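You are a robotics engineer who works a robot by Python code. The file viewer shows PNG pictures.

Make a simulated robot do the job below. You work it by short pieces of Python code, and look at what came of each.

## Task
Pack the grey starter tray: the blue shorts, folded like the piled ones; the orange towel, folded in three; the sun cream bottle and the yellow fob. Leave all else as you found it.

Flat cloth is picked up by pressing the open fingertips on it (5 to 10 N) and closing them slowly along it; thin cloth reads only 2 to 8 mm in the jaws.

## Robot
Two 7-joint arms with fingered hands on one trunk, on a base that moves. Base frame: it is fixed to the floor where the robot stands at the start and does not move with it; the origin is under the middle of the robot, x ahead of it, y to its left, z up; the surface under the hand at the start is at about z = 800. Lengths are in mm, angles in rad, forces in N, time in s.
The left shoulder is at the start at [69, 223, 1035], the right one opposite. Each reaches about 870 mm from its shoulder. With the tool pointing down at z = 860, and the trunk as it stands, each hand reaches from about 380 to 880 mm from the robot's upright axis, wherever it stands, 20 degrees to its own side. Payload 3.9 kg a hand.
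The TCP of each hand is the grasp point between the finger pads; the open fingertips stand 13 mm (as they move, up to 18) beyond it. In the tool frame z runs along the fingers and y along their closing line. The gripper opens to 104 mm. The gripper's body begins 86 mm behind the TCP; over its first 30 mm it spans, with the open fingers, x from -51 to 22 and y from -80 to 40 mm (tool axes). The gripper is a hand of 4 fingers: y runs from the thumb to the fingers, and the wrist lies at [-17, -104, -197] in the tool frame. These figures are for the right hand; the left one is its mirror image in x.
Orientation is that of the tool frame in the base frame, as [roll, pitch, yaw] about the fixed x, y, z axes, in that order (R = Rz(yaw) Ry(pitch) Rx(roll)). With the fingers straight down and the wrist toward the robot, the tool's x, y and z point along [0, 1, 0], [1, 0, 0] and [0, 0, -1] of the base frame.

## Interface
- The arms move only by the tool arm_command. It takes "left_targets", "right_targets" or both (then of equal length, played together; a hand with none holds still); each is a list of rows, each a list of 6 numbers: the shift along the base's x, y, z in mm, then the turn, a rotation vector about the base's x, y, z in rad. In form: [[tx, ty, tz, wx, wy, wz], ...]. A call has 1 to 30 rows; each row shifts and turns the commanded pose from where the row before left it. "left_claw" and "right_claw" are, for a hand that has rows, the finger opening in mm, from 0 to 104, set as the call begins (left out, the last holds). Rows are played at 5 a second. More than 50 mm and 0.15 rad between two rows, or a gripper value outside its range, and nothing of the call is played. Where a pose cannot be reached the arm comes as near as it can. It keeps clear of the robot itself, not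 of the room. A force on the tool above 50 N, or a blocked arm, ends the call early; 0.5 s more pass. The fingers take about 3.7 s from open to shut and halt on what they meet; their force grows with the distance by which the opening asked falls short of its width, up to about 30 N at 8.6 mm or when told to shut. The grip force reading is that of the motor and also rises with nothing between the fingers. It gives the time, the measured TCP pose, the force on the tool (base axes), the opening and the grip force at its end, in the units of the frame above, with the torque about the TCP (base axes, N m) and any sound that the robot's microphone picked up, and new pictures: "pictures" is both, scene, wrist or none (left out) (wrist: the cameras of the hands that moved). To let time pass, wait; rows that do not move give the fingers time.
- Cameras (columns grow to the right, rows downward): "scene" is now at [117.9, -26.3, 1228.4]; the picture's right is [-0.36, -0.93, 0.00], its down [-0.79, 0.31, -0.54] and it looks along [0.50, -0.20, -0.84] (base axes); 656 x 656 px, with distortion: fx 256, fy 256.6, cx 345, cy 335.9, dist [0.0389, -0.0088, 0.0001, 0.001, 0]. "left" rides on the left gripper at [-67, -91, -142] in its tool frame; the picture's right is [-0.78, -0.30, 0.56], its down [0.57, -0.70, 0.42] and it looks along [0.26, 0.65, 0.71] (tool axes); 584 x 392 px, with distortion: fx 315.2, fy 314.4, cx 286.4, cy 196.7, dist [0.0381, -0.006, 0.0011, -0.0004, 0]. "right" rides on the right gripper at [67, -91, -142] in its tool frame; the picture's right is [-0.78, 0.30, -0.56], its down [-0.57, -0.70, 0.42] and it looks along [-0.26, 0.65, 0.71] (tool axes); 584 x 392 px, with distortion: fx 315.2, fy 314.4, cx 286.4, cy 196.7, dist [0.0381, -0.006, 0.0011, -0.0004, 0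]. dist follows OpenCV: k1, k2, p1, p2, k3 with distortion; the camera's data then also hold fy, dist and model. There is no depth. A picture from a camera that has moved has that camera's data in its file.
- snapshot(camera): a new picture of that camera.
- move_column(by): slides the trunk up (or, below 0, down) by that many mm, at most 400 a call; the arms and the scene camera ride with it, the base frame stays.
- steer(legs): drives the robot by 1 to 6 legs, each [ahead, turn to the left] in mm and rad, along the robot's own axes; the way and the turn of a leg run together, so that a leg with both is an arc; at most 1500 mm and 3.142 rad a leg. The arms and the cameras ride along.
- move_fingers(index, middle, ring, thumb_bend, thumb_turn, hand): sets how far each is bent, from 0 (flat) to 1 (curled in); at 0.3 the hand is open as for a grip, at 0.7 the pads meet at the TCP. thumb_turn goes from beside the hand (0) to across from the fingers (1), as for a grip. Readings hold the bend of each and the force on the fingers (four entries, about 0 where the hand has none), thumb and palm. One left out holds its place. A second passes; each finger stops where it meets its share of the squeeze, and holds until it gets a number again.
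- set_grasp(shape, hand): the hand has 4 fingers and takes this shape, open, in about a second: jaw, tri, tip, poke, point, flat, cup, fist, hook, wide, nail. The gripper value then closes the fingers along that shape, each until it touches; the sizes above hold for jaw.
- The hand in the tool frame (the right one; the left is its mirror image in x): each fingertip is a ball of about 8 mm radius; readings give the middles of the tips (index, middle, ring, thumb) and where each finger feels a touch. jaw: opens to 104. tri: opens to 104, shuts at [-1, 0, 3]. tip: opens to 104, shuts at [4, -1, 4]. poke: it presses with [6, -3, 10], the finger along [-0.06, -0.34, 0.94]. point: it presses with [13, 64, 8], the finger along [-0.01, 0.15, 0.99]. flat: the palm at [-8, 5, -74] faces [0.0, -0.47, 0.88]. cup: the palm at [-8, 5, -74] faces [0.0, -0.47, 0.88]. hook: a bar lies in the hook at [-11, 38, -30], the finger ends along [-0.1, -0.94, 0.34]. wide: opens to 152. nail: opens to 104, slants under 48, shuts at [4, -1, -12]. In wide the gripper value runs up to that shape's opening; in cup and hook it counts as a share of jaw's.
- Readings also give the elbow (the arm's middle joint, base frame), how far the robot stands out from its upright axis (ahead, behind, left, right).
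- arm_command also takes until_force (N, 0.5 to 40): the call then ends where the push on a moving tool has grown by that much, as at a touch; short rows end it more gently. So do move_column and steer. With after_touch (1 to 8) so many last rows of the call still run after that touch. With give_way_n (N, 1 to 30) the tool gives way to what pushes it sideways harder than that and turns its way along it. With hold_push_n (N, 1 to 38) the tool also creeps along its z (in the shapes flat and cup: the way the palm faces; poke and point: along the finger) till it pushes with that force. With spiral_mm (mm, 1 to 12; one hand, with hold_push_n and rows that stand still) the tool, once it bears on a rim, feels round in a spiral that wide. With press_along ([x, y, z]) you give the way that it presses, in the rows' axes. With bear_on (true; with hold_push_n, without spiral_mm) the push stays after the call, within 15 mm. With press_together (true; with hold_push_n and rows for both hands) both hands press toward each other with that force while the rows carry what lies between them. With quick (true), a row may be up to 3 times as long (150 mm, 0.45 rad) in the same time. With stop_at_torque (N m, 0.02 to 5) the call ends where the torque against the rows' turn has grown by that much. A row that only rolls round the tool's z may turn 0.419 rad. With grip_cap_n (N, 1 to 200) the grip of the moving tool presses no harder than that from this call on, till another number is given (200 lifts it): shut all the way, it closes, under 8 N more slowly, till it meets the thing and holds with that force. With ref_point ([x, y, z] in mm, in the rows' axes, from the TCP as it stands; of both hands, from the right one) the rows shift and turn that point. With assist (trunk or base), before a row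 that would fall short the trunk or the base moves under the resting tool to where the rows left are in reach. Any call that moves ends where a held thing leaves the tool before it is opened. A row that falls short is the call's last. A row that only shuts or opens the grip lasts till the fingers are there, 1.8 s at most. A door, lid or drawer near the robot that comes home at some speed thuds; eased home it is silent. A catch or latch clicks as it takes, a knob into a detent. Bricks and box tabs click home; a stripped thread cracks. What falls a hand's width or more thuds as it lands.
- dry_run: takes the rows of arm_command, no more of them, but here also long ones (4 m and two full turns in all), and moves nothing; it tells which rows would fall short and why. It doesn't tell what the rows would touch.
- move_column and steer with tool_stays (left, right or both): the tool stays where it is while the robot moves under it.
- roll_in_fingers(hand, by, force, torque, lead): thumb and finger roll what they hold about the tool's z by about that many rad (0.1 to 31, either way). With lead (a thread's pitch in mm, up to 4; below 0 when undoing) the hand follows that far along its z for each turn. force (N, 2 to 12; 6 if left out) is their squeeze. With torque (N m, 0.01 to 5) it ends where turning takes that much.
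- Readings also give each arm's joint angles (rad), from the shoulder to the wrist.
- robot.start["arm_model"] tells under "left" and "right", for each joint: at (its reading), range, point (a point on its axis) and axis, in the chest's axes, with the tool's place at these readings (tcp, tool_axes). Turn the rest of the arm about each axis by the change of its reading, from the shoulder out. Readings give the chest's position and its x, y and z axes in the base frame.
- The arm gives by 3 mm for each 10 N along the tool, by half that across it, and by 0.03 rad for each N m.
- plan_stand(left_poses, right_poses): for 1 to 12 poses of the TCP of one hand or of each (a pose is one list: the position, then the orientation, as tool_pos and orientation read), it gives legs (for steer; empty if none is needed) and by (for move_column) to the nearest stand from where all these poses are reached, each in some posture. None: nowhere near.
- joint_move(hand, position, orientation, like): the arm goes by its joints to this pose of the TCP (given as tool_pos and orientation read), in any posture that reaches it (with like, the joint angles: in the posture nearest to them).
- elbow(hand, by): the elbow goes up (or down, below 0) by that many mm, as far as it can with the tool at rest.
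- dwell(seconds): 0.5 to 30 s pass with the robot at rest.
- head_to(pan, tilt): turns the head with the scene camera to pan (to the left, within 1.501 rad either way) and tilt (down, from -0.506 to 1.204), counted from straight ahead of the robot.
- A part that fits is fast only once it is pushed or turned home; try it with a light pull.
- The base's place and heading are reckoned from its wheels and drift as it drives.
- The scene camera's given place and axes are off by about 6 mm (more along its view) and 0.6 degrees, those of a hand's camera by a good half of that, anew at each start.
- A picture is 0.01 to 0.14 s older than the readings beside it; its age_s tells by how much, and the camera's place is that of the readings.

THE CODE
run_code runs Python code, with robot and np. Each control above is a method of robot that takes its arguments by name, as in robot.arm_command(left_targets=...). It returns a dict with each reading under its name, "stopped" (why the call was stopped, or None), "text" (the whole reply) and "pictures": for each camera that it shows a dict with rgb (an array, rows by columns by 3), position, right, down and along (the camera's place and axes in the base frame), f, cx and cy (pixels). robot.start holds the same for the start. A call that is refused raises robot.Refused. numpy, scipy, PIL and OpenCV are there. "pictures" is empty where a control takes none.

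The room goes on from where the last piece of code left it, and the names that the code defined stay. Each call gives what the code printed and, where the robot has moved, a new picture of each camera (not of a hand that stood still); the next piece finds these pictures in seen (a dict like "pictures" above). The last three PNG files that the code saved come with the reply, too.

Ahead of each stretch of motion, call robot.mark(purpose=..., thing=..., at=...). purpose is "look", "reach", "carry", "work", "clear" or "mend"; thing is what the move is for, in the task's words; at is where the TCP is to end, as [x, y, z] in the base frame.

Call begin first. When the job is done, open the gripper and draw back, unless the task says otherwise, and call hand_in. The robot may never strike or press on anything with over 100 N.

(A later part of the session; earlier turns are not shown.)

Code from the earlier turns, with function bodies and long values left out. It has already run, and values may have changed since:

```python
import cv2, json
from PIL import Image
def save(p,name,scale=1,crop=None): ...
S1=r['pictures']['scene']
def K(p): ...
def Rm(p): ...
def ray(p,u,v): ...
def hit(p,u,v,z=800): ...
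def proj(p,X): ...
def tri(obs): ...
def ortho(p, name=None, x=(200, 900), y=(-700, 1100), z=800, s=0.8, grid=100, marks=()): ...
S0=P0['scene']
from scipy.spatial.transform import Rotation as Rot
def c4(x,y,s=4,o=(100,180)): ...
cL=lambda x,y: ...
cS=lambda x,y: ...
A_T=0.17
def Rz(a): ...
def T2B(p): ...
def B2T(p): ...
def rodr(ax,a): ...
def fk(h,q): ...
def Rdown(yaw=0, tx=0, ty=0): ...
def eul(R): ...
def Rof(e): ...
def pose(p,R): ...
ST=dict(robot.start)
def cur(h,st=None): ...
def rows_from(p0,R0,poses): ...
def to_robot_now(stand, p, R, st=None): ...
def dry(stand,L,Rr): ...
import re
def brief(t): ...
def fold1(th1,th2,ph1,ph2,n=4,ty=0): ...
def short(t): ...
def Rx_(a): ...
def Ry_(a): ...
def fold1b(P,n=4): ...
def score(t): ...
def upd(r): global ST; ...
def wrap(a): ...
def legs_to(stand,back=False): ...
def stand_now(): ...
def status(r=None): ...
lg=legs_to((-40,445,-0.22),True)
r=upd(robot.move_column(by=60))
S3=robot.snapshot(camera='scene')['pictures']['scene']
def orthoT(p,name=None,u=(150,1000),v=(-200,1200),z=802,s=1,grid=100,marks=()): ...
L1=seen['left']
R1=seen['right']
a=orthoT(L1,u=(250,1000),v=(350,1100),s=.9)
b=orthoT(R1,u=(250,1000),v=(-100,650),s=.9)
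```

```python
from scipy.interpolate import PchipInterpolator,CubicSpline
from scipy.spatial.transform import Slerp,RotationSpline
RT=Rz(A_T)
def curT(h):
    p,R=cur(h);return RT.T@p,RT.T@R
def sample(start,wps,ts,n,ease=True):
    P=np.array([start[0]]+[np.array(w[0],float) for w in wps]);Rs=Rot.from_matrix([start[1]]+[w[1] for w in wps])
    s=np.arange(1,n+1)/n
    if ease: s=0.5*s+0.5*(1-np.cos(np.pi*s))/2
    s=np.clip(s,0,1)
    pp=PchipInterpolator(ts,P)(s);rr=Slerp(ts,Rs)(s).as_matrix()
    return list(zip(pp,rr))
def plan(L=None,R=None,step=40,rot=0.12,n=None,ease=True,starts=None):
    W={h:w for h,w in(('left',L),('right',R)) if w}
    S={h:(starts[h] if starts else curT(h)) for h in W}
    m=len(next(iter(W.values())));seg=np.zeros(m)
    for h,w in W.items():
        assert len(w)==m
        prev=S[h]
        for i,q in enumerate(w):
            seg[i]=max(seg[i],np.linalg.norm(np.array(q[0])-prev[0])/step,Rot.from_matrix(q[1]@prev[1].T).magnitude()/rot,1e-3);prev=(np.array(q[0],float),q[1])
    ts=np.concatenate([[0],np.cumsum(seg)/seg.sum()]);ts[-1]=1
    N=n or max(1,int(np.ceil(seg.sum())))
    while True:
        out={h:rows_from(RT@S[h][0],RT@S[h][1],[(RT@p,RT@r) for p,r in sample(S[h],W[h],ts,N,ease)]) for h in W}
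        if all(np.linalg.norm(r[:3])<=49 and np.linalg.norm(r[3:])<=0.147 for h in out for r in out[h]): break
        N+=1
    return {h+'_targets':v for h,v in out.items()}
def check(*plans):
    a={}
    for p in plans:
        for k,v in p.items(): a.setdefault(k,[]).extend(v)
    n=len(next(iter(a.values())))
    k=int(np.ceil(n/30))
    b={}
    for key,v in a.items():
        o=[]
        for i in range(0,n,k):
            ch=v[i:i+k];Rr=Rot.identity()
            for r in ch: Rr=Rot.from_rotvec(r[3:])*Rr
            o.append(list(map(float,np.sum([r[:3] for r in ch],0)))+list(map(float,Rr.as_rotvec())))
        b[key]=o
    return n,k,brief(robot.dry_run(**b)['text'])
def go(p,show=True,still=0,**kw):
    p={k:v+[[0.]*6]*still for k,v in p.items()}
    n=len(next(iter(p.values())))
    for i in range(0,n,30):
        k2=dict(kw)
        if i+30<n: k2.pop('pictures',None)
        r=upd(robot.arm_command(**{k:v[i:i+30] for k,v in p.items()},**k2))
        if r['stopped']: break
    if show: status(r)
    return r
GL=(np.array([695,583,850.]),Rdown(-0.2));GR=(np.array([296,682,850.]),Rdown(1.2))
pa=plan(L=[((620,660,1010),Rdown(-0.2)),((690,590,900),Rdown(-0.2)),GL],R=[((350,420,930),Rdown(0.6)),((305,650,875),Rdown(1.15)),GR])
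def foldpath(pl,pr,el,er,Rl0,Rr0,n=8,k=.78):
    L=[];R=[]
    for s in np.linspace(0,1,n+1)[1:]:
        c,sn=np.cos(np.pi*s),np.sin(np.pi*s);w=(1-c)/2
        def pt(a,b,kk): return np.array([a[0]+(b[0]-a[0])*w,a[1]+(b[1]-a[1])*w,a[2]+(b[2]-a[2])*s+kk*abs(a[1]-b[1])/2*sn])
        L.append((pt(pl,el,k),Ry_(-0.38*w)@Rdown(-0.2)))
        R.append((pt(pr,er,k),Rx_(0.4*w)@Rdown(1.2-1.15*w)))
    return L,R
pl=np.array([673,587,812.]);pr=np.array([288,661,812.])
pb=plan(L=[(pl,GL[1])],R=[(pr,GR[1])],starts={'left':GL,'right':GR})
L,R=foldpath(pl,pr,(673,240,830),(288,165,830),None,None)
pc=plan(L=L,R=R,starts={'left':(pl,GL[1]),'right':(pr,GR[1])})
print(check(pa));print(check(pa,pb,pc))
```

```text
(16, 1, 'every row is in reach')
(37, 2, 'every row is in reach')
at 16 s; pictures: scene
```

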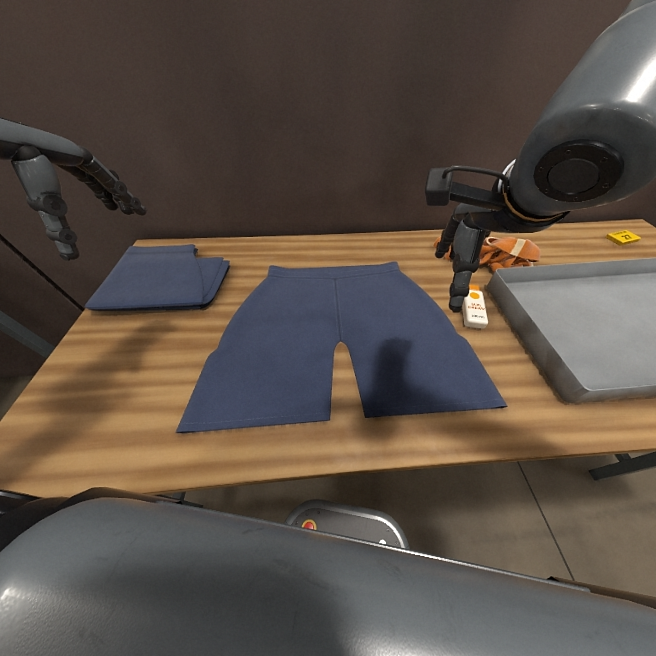

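```python
robot.mark(purpose="reach",thing="the blue shorts",at=T2B((296,682,812)).tolist())
r=go(pa,left_claw=52,right_claw=52,pictures='both')
def tipsT(h,st=None):
    st=st or ST
    p,R=cur(h,st);return np.array([RT.T@(p+R@np.array(t)) for t in st[h+'_fingertips']])
def mk(p,pts,name=None,scale=2,col=(255,0,0)):
    im=cv2.resize(p['rgb'],None,fx=scale,fy=scale,interpolation=cv2.INTER_CUBIC)
    for u,v in proj(p,[RT@np.array(q,float) for q in pts]):
        cv2.circle(im,(int((u+.5)*scale),int((v+.5)*scale)),3,col,-1)
    if name: Image.fromarray(im).save(name)
    return im
PP=r['pictures']
ims=[]
for h in('left','right'):
    t=tipsT(h);print(h,t,ST[h+'_fingertips']);g=t.copy();g[:,2]=805
    ims.append(mk(PP[h],list(t)+list(g),scale=1.5))
Image.fromarray(np.vstack(ims)).save('a.png')
a=orthoT(PP['left'],u=(550,850),v=(450,750),s=2,grid=50,z=805,marks=tipsT('left'));b=orthoT(PP['right'],u=(180,480),v=(550,850),s=2,grid=50,z=805,marks=tipsT('right'))
Image.fromarray(np.hstack([a,b])).save('o.png')
```

```text
t 20.0 stopped None stand (np.float64(-48.5), np.float64(446.2), -0.236) chest z 1094.9
  left T [695.2 583.9 850.9] F [0.0, 0.0, 0.2] open 50.9 grip 0.0 ff [0.0, 0.0, 0.0, 0.0, 0.0, 0.0] q [0.754, 1.031, -0.703, 1.618, 0.848, -1.126, 0.702]
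  right T [295.6 681.9 850.8] F [-0.1, 0.2, 0.0] open 52.1 grip 0.0 ff [0.0, 0.0, 0.0, 0.1, 0.0, 0.0] q [1.456, 0.054, -1.283, 1.52, -1.958, 0.969, -2.787]
  # left joints allow a turn about the tool's z of: [1.396, -1.222]
  # right joints allow a turn about the tool's z of: [0.698, 0.0]
left [[726.2 567.6 846.2]
 [729.4 588.2 846.9]
 [735.1 608.3 851.8]
 [661.2 590.9 847.7]] [[-9.8, 33.6, 4.7], [11.0, 32.7, 3.9], [31.9, 34.2, -1.0], [0.1, -34.7, 3.3]]
right [[298.  718.1 846.6]
 [317.8 709.3 847.5]
 [337.8 703.  850.9]
 [282.9 649.9 848.6]] [[10.9, 34.6, 4.2], [-10.8, 33.6, 3.2], [-31.7, 34.9, -0.2], [0.3, -34.5, 2.3]]
at 20 s; pictures: scene, right, left, a.png, o.png
```

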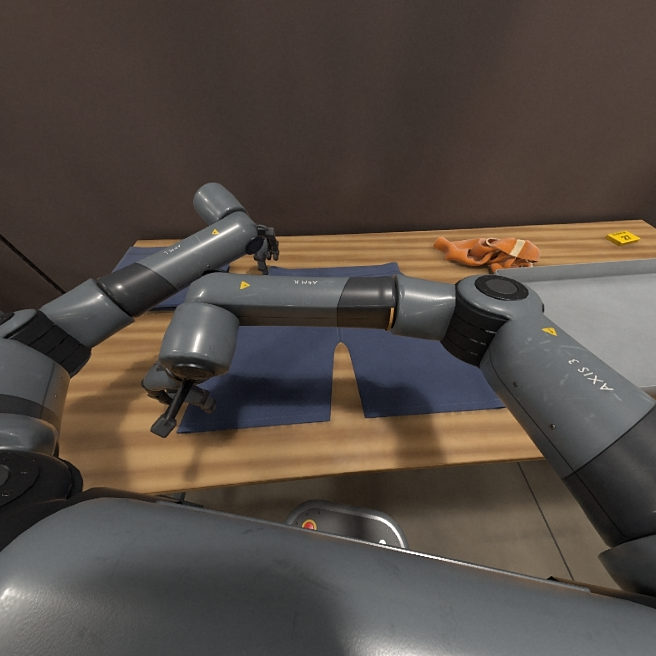

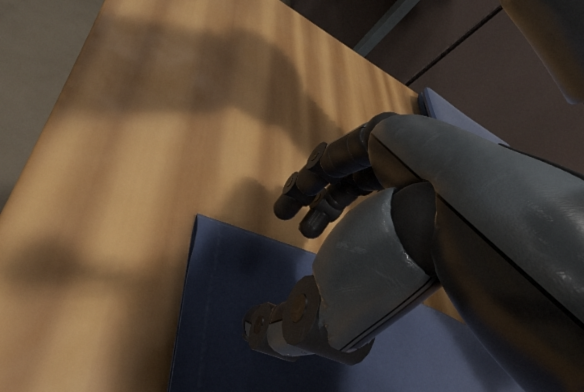

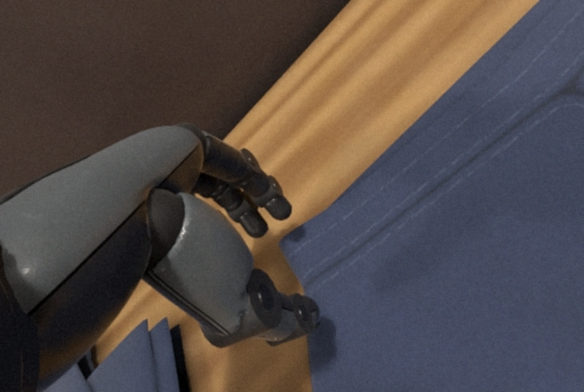

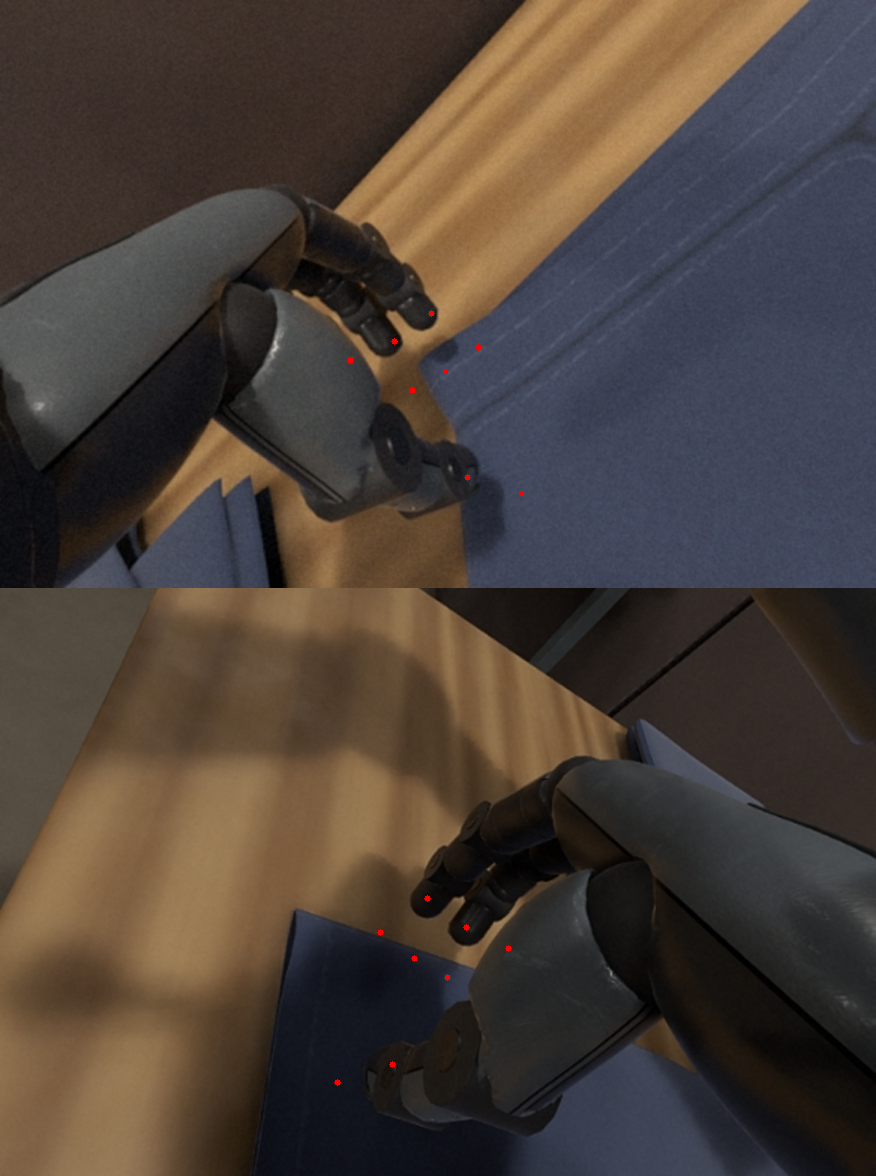

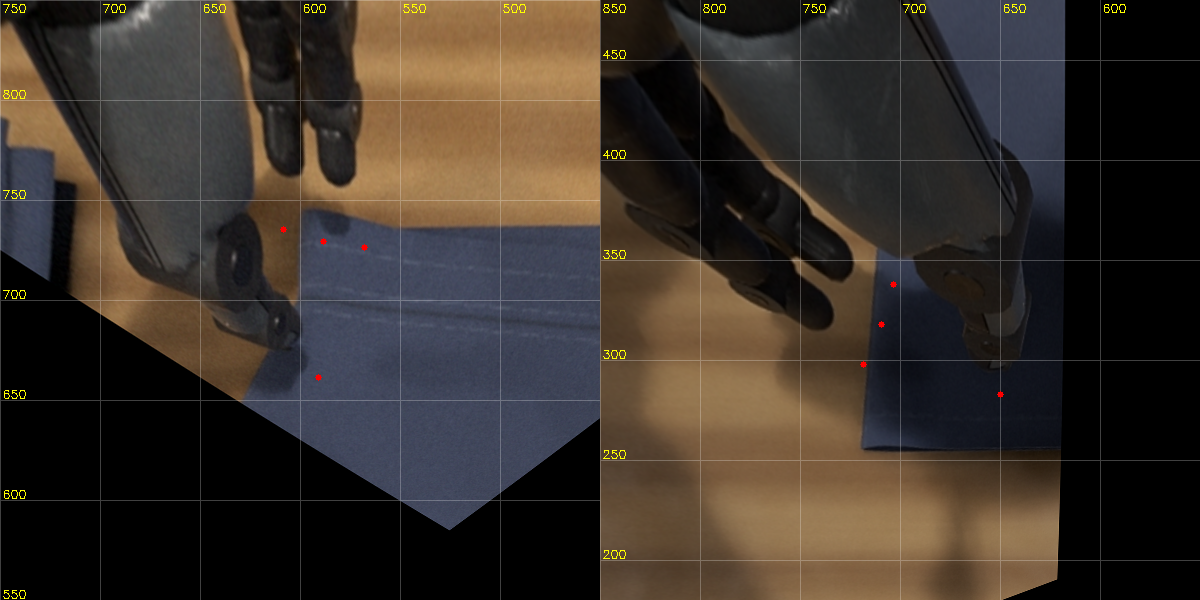

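```python
def fixcam(P):
    out={}
    for k,p in P.items():
        q=dict(p)
        if k=='left' and not q.get('fixed'): q['cx']=p['cx']-7; q['fixed']=True
        out[k]=q
    return out
p1=plan(L=[((692,578,826),GL[1])],R=[((288,673,826),GR[1])],step=12,ease=False)
p1={k:v+[[0,0,-3,0,0,0]]*8 for k,v in p1.items()}
r=go(p1,until_force=4)
```

```text
t 22.8 stopped stopped in row 9 (right hand): the force on the tool changed by as much as was asked; the commanded pose now lies on the row's line, as far along as the tool got stand (np.float64(-48.5), np.float64(446.2), -0.236) chest z 1094.9
  left T [691.2 578.  813.3] F [0.3, 0.0, 0.3] open 50.9 grip 0.1 ff [0.0, 0.1, 0.0, 0.0, 0.1, 0.0] q [0.707, 0.991, -0.731, 1.597, 0.782, -1.068, 0.726]
  right T [288.6 673.2 815.9] F [0.5, -0.5, 2.9] open 52.4 grip 0.1 ff [0.0, 0.0, 0.0, 0.0, 0.1, 0.0] q [1.412, 0.07, -1.351, 1.55, -2.018, 0.911, -2.752]
  # left joints allow a turn about the tool's z of: [1.396, -1.222]
  # right joints allow a turn about the tool's z of: [1.047, -0.175]
  # stopped in row 9 (right hand): the force on the tool changed by as much as was asked; the commanded pose now lies on the row's line, as far along as the tool got
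at 23 s; pictures: scene, right, left
```

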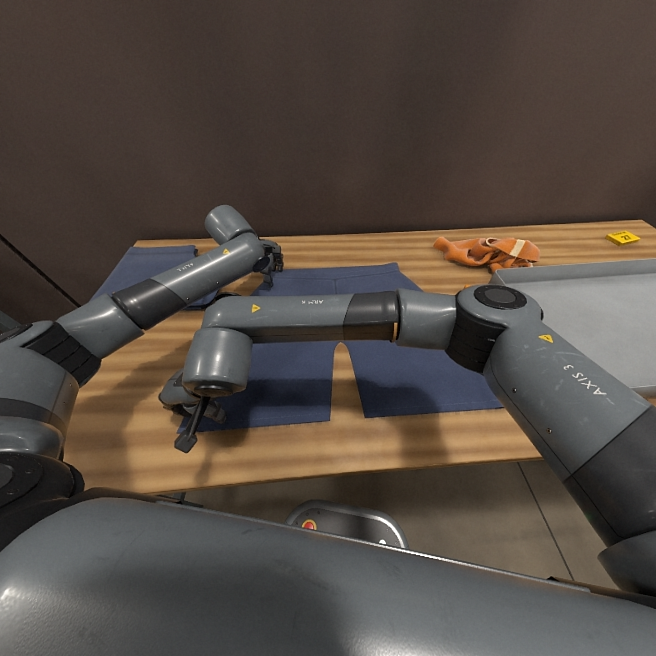

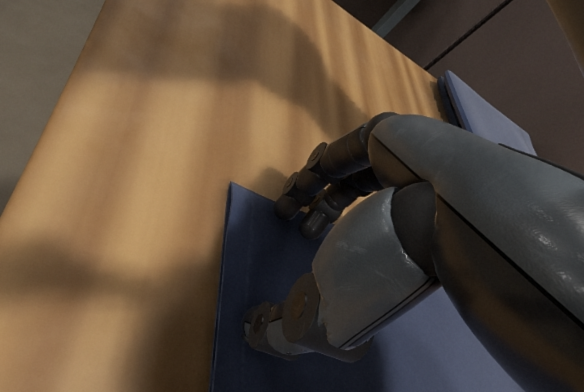

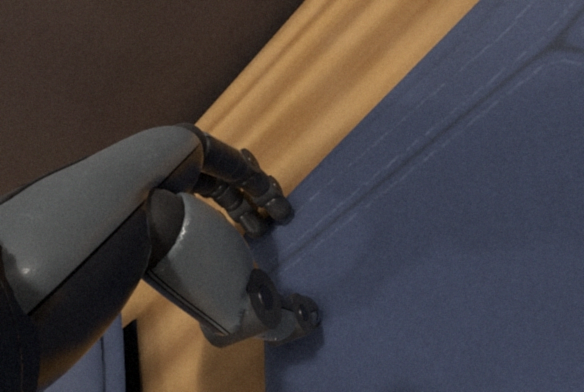

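```python
robot.mark(purpose="work",thing="the blue shorts",at=T2B((280,653,814)).tolist())
Z=[0.]*6
r=upd(robot.arm_command(left_targets=[Z]*5,right_targets=[Z]*5,hold_push_n=7));status(r)
print(tipsT('left'),tipsT('right'))
def rowT(d): return list(map(float,RT@np.array(d,float)))+[0.,0.,0.]
def inward(h,amt,n):
    y=curT(h)[1][:,1].copy();y[2]=0;y/=np.linalg.norm(y)
    return [rowT(-y*amt/n)]*n
r=upd(robot.arm_command(left_targets=inward('left',20,9)+[Z]*4,right_targets=inward('right',20,9)+[Z]*4,left_claw=0,right_claw=0,hold_push_n=7,pictures='wrist'));status(r)
print(tipsT('left'),tipsT('right'))
```

```text
t 24.3 stopped None stand (np.float64(-48.5), np.float64(446.2), -0.236) chest z 1095.1
  left T [691.6 577.9 811.2] F [-0.7, -0.2, 7.6] open 51.9 grip 0.0 ff [0.0, 0.1, 0.1, 0.0, 0.0, 0.0] q [0.703, 0.988, -0.733, 1.59, 0.771, -1.056, 0.728]
  right T [288.3 673.2 815.6] F [2.2, -0.4, 8.3] open 51.9 grip 0.0 ff [0.1, 0.0, 0.0, 0.0, 0.1, 0.1] q [1.41, 0.068, -1.353, 1.548, -2.019, 0.909, -2.751]
  # left joints allow a turn about the tool's z of: [1.396, -1.222]
  # right joints allow a turn about the tool's z of: [1.047, -0.175]
[[722.6 561.6 806.8]
 [726.1 582.  807.3]
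 [731.6 602.3 812.4]
 [657.7 585.  807.6]] [[291.3 708.  810.2]
 [310.8 701.  811.5]
 [330.4 694.3 816. ]
 [275.5 641.2 813.1]]
t 27.4 stopped None stand (np.float64(-48.5), np.float64(446.2), -0.236) chest z 1095.1
  left T [671.9 582.6 811.4] F [-1.6, -0.2, 7.3] open 0.0 grip 29.9 ff [0.0, 0.1, 0.0, 0.0, 0.0, 0.0] q [0.644, 1.033, -0.709, 1.684, 0.761, -1.07, 0.764]
  right T [280.  654.1 816.5] F [0.7, -1.4, 8.4] open 0.0 grip 30.2 ff [0.0, 0.1, 0.0, 0.0, 0.1, 0.0] q [1.405, 0.133, -1.361, 1.635, -2.026, 0.915, -2.721]
  # left joints allow a turn about the tool's z of: [1.745, -1.92]
  # right joints allow a turn about the tool's z of: [1.222, -0.175]
[[673.4 575.8 807.9]
 [678.4 592.2 809.1]
 [677.7 611.2 811.2]
 [661.2 587.2 808.9]] [[274.1 657.7 812.7]
 [291.6 652.9 812.7]
 [307.6 644.8 815.8]
 [276.2 642.9 813.6]]
at 28 s; pictures: scene, right, left
```

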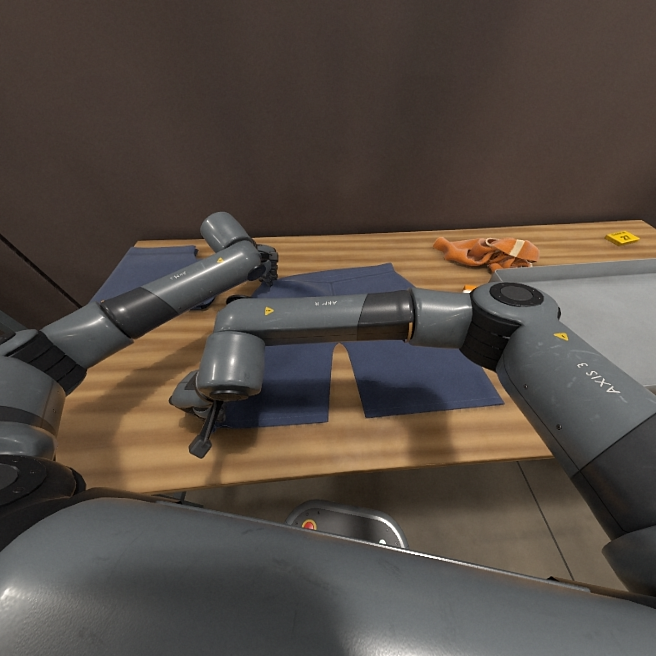

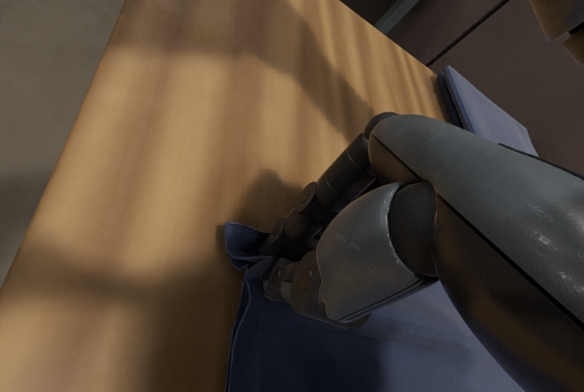

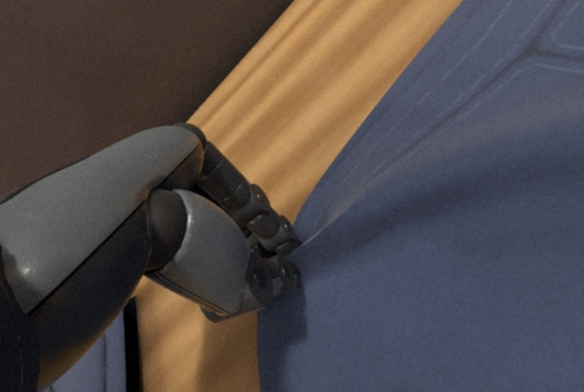

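```python
robot.mark(purpose="work",thing="the blue shorts",at=T2B((280,165,830)).tolist())
pl=curT('left')[0];pr=curT('right')[0]
L,R=foldpath(pl,pr,(672,240,830),(280,168,830),None,None,k=.8)
p=plan(L=L[:2],R=R[:2],step=22)
print(check(p))
r=go(p,pictures='both')
```

```text
(8, 1, 'every row is in reach')
t 29.6 stopped None stand (np.float64(-48.5), np.float64(446.2), -0.236) chest z 1094.6
  left T [672.  532.6 907.8] F [-1.7, -0.2, -0.5] open 0.0 grip 30.0 ff [0.1, 0.0, 0.0, 0.0, 0.0, 0.0] q [0.808, 1.005, -0.681, 1.77, 0.766, -1.276, 0.829]
  right T [281.9 583.2 953.8] F [1.4, 0.3, -0.5] open 0.0 grip 30.6 ff [0.0, 0.0, 0.0, 0.1, 0.1, 0.1] q [1.504, 0.435, -1.105, 1.957, -1.89, 1.126, -2.531]
  # left joints allow a turn about the tool's z of: [1.92, -2.269]
  # right joints allow a turn about the tool's z of: [1.92, -0.175]
at 30 s; pictures: scene, right, left
```

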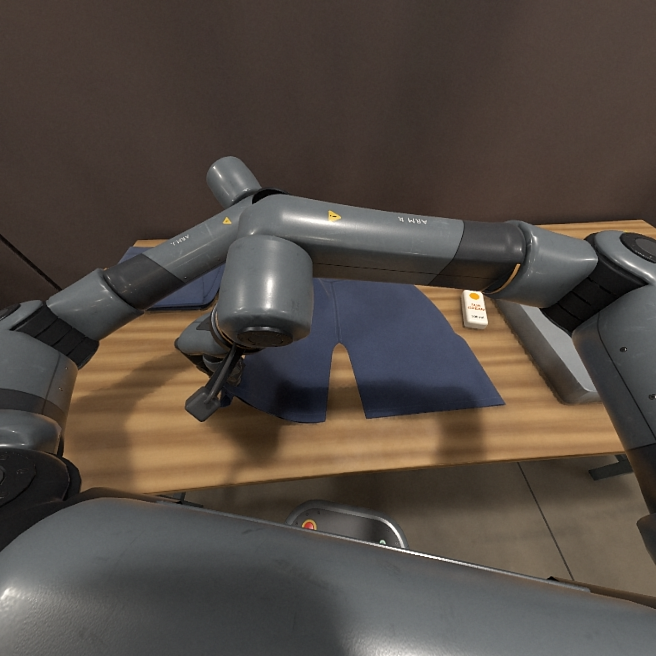

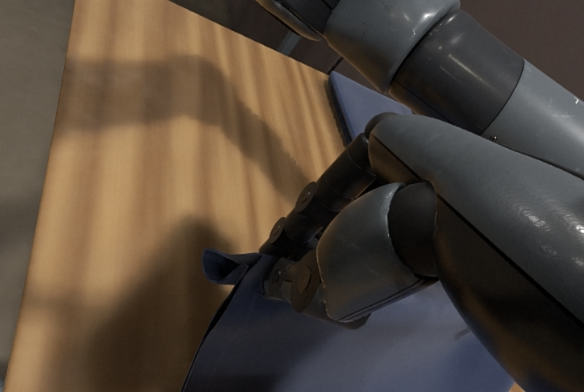

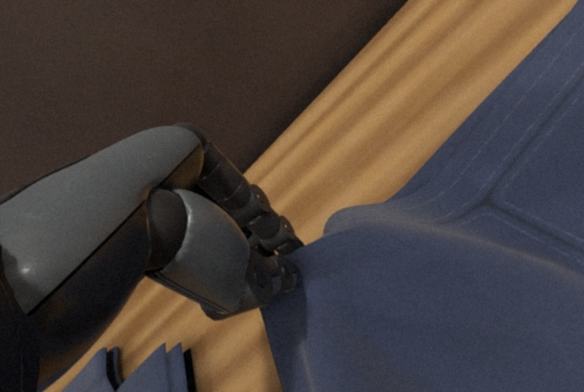

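```python
PP=fixcam(r['pictures'])
a=orthoT(PP['scene'],u=(200,800),v=(50,650),s=1,grid=50,z=805);b=orthoT(PP['left'],u=(400,1000),v=(50,650),s=1,grid=50,z=805)
Image.fromarray(np.hstack([a,b])).save('o.png')
print(B2T(hit(PP['scene'],392,263,812)),B2T(hit(S3,397,262,812)))
```

```text
[739.  229.3 812. ] [740.  213.8 812. ]
at 30 s; pictures: o.png
```

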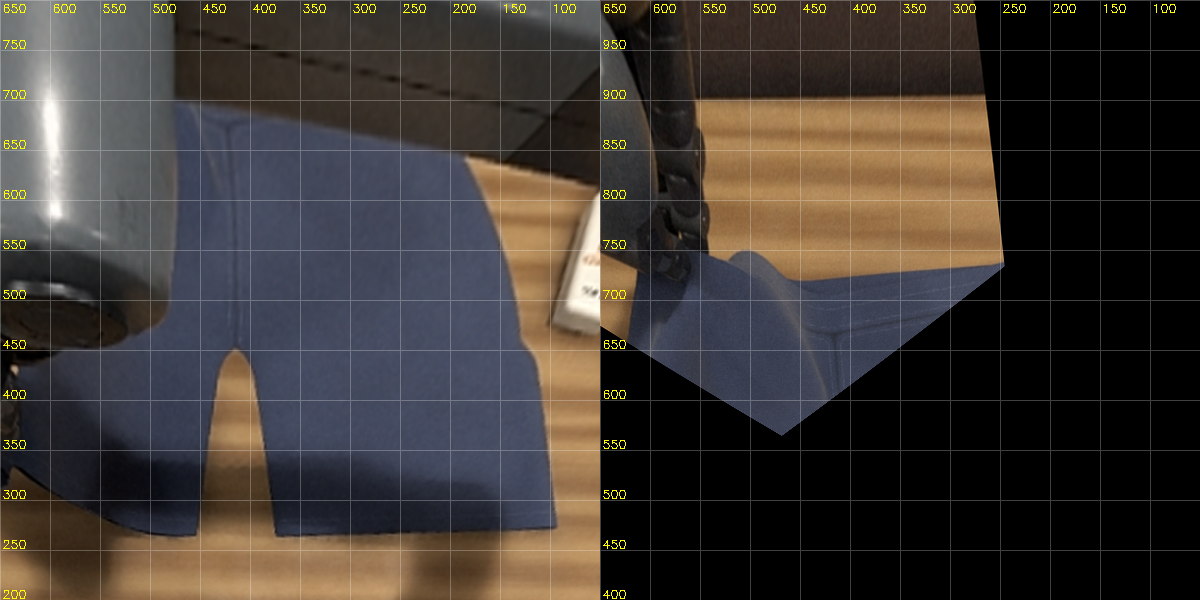

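```python
L,R=foldpath(pl,pr,(678,250,835),(286,172,835),None,None,k=.8)
p=plan(L=L[2:],R=R[2:],step=26)
print(check(p))
r=go(p,pictures='both')
PP=fixcam(r['pictures'])
def trio(PP,u=(200,800),v=(0,500),z=808,s=1,cams=('scene','left','right')):
    Image.fromarray(np.hstack([orthoT(PP[c],u=u,v=v,s=s,grid=50,z=z) for c in cams if c in PP])).save('o.png')
trio(PP)
```

```text
(20, 1, 'every row is in reach')
t 34.7 stopped None stand (np.float64(-48.5), np.float64(446.2), -0.236) chest z 1095.1
  left T [675.  246.7 836.2] F [-7.7, -3.8, 0.4] open 0.0 grip 30.1 ff [0.0, 0.1, 0.0, 0.0, 0.1, 0.1] q [1.096, 0.311, -1.164, 1.178, 0.127, -1.126, 1.332]
  right T [287.4 173.1 837.6] F [8.0, 3.2, 0.7] open 0.0 grip 29.7 ff [0.1, 0.0, 0.0, 0.1, 0.1, 0.0] q [1.981, 2.002, -2.569, 2.311, -1.367, 0.25, -3.032]
  # left joints allow a turn about the tool's z of: [1.745, -0.873]
  # right joints allow a turn about the tool's z of: [0.0, 0.0]
at 35 s; pictures: scene, right, left, o.png
```

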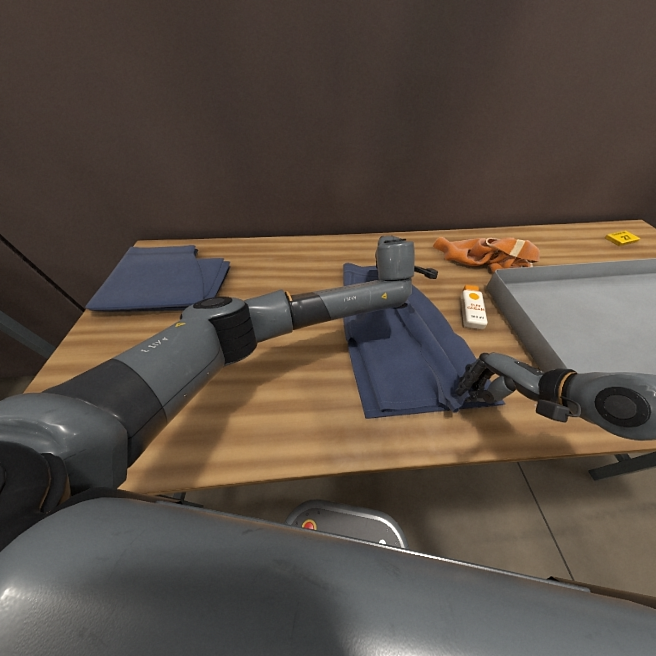

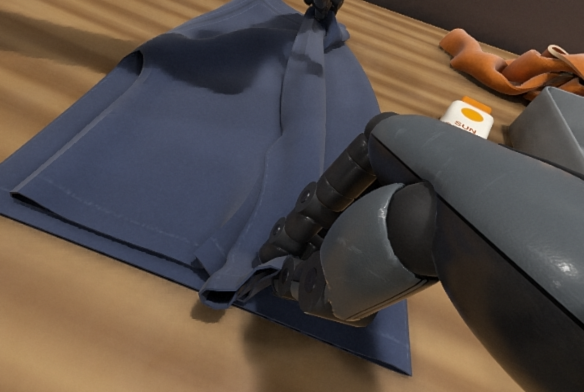

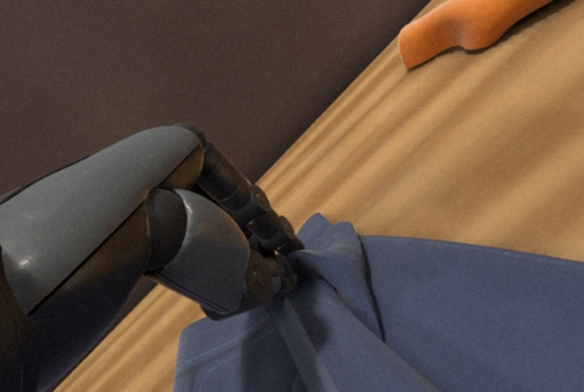

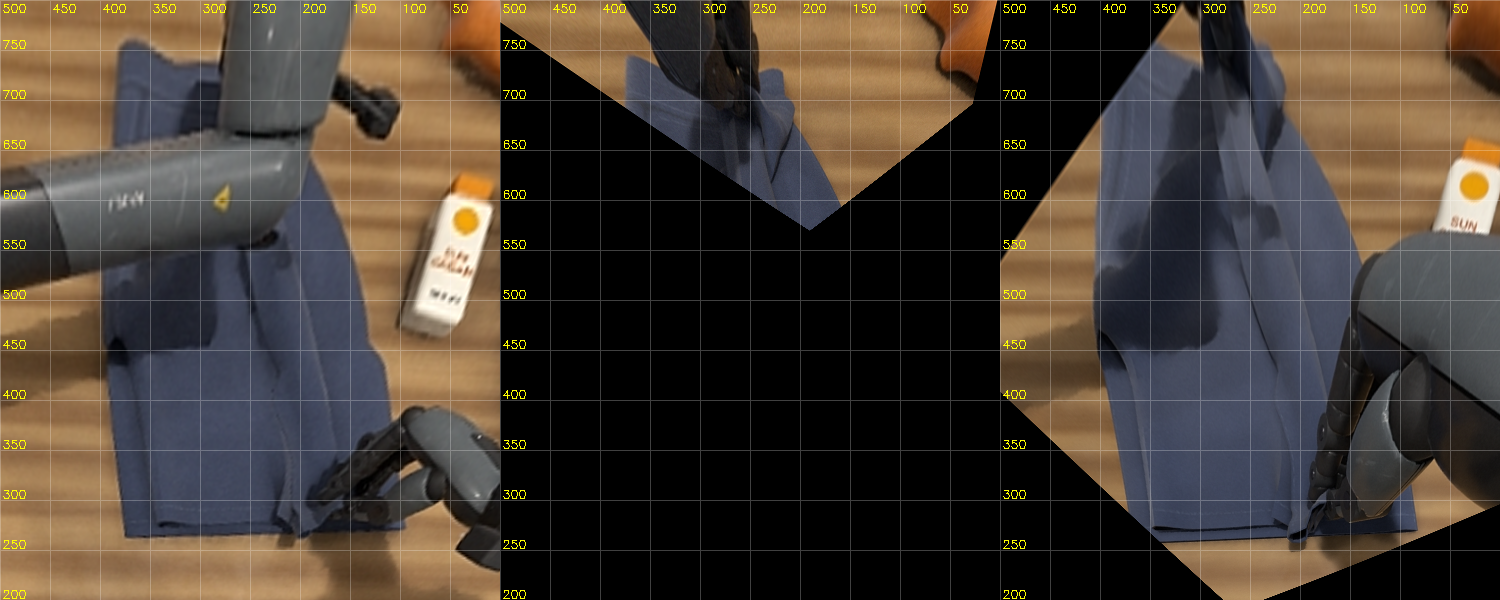

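```python
robot.mark(purpose="clear",thing="the blue shorts",at=T2B((310,170,930)).tolist())
r=upd(robot.arm_command(left_targets=[rowT((-3,5,0))]*2,right_targets=[rowT((2,6,0))]*2));status(r)
r=upd(robot.arm_command(left_targets=[Z]*5+[rowT((0,0,8))]*2,right_targets=[Z]*5+[rowT((0,0,8))]*2,left_claw=52,right_claw=52,pictures='both'));status(r)
PP=fixcam(r['pictures']);trio(PP)
```

```text
t 35.5 stopped None stand (np.float64(-48.5), np.float64(446.2), -0.236) chest z 1095.1
  left T [670.8 257.5 835.7] F [-4.1, -2.4, 0.1] open 0.0 grip 29.9 ff [0.0, 0.0, 0.0, 0.1, 0.0, 0.1] q [1.068, 0.347, -1.157, 1.243, 0.113, -1.145, 1.332]
  right T [290.3 184.2 836.1] F [4.2, 1.4, 0.9] open 0.0 grip 30.4 ff [0.1, 0.0, 0.1, 0.0, 0.0, 0.1] q [1.979, 1.941, -2.545, 2.318, -1.471, 0.232, -2.868]
  # left joints allow a turn about the tool's z of: [1.745, -1.047]
  # right joints allow a turn about the tool's z of: [0.0, 0.0]
t 39.2 stopped None stand (np.float64(-48.5), np.float64(446.2), -0.236) chest z 1095.1
  left T [672.1 258.5 850.7] F [0.3, 0.2, 0.0] open 51.5 grip 0.0 ff [0.0, 0.1, 0.1, 0.0, 0.0, 0.0] q [1.08, 0.358, -1.136, 1.265, 0.131, -1.166, 1.306]
  right T [289.5 183.4 850.5] F [0.0, 0.1, 0.2] open 52.6 grip 0.0 ff [0.0, 0.0, 0.0, 0.0, 0.0, 0.1] q [1.995, 2.004, -2.513, 2.34, -1.454, 0.302, -2.894]
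  # left joints allow a turn about the tool's z of: [1.745, -1.047]
  # right joints allow a turn about the tool's z of: [0.0, 0.0]
at 39 s; pictures: scene, right, left, o.png
```

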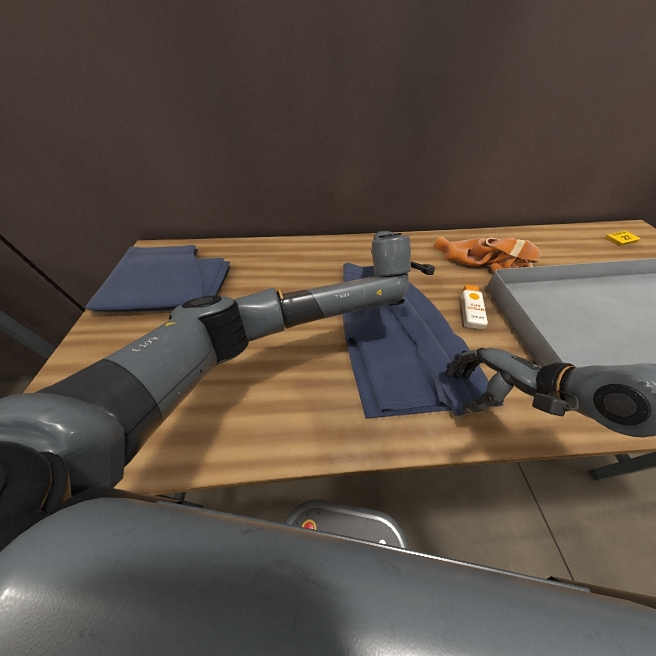

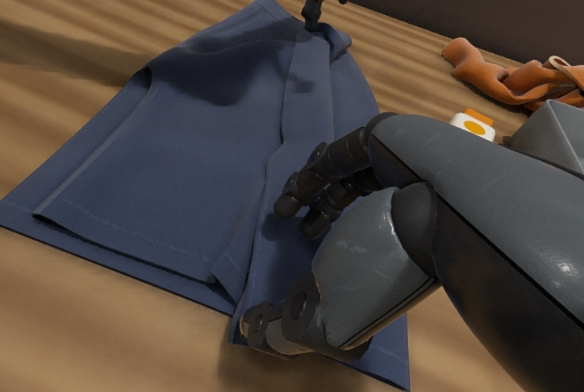

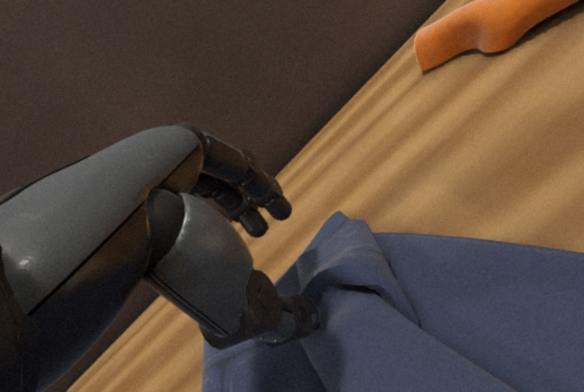

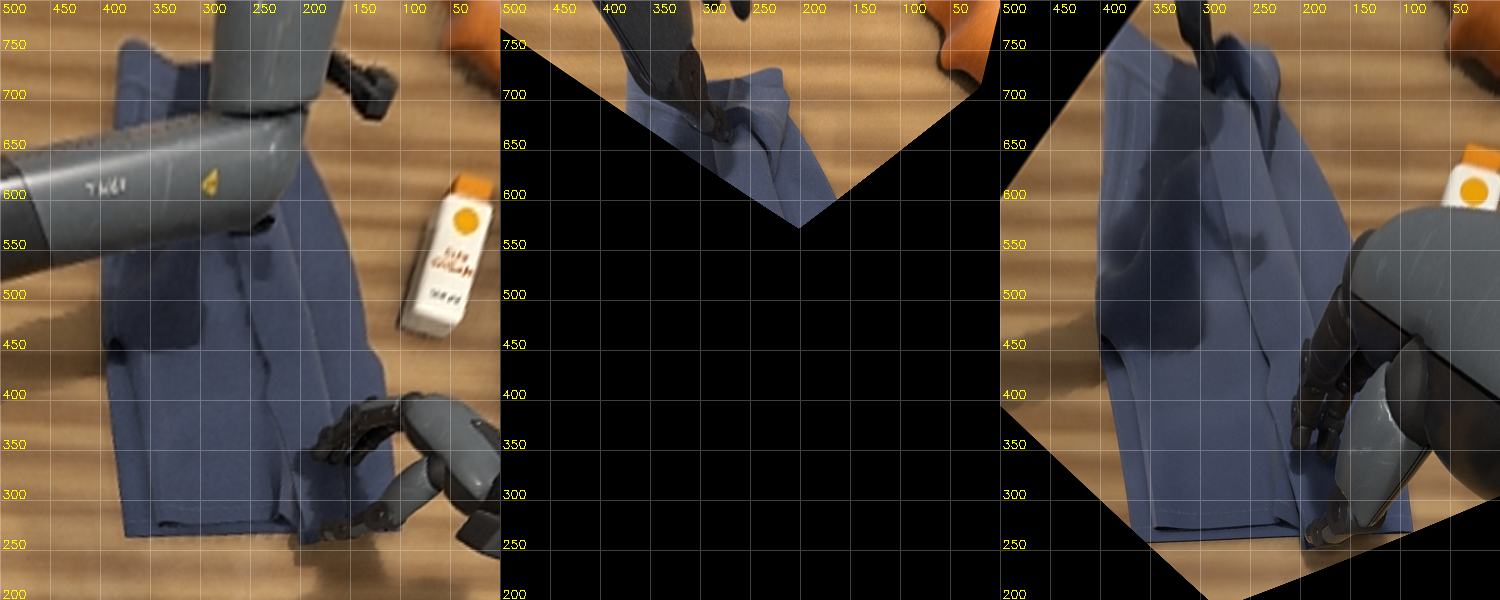

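```python
save(PP['right'],'a.png',3,(0,0,450,392))
save(PP['left'],'b.png',4,(180,170,500,392))
save(PP['scene'],'c.png',6,(330,250,520,430))
print(tipsT('left'),tipsT('right'))
```

```text
[[702.2 241.7 858.7]
 [706.6 262.4 859.7]
 [709.2 282.5 863.9]
 [640.8 265.6 835.7]] [[323.5 195.5 851.1]
 [323.9 176.6 843.1]
 [325.4 155.8 837.8]
 [254.5 182.8 847. ]]
at 39 s; pictures: a.png, b.png, c.png
```

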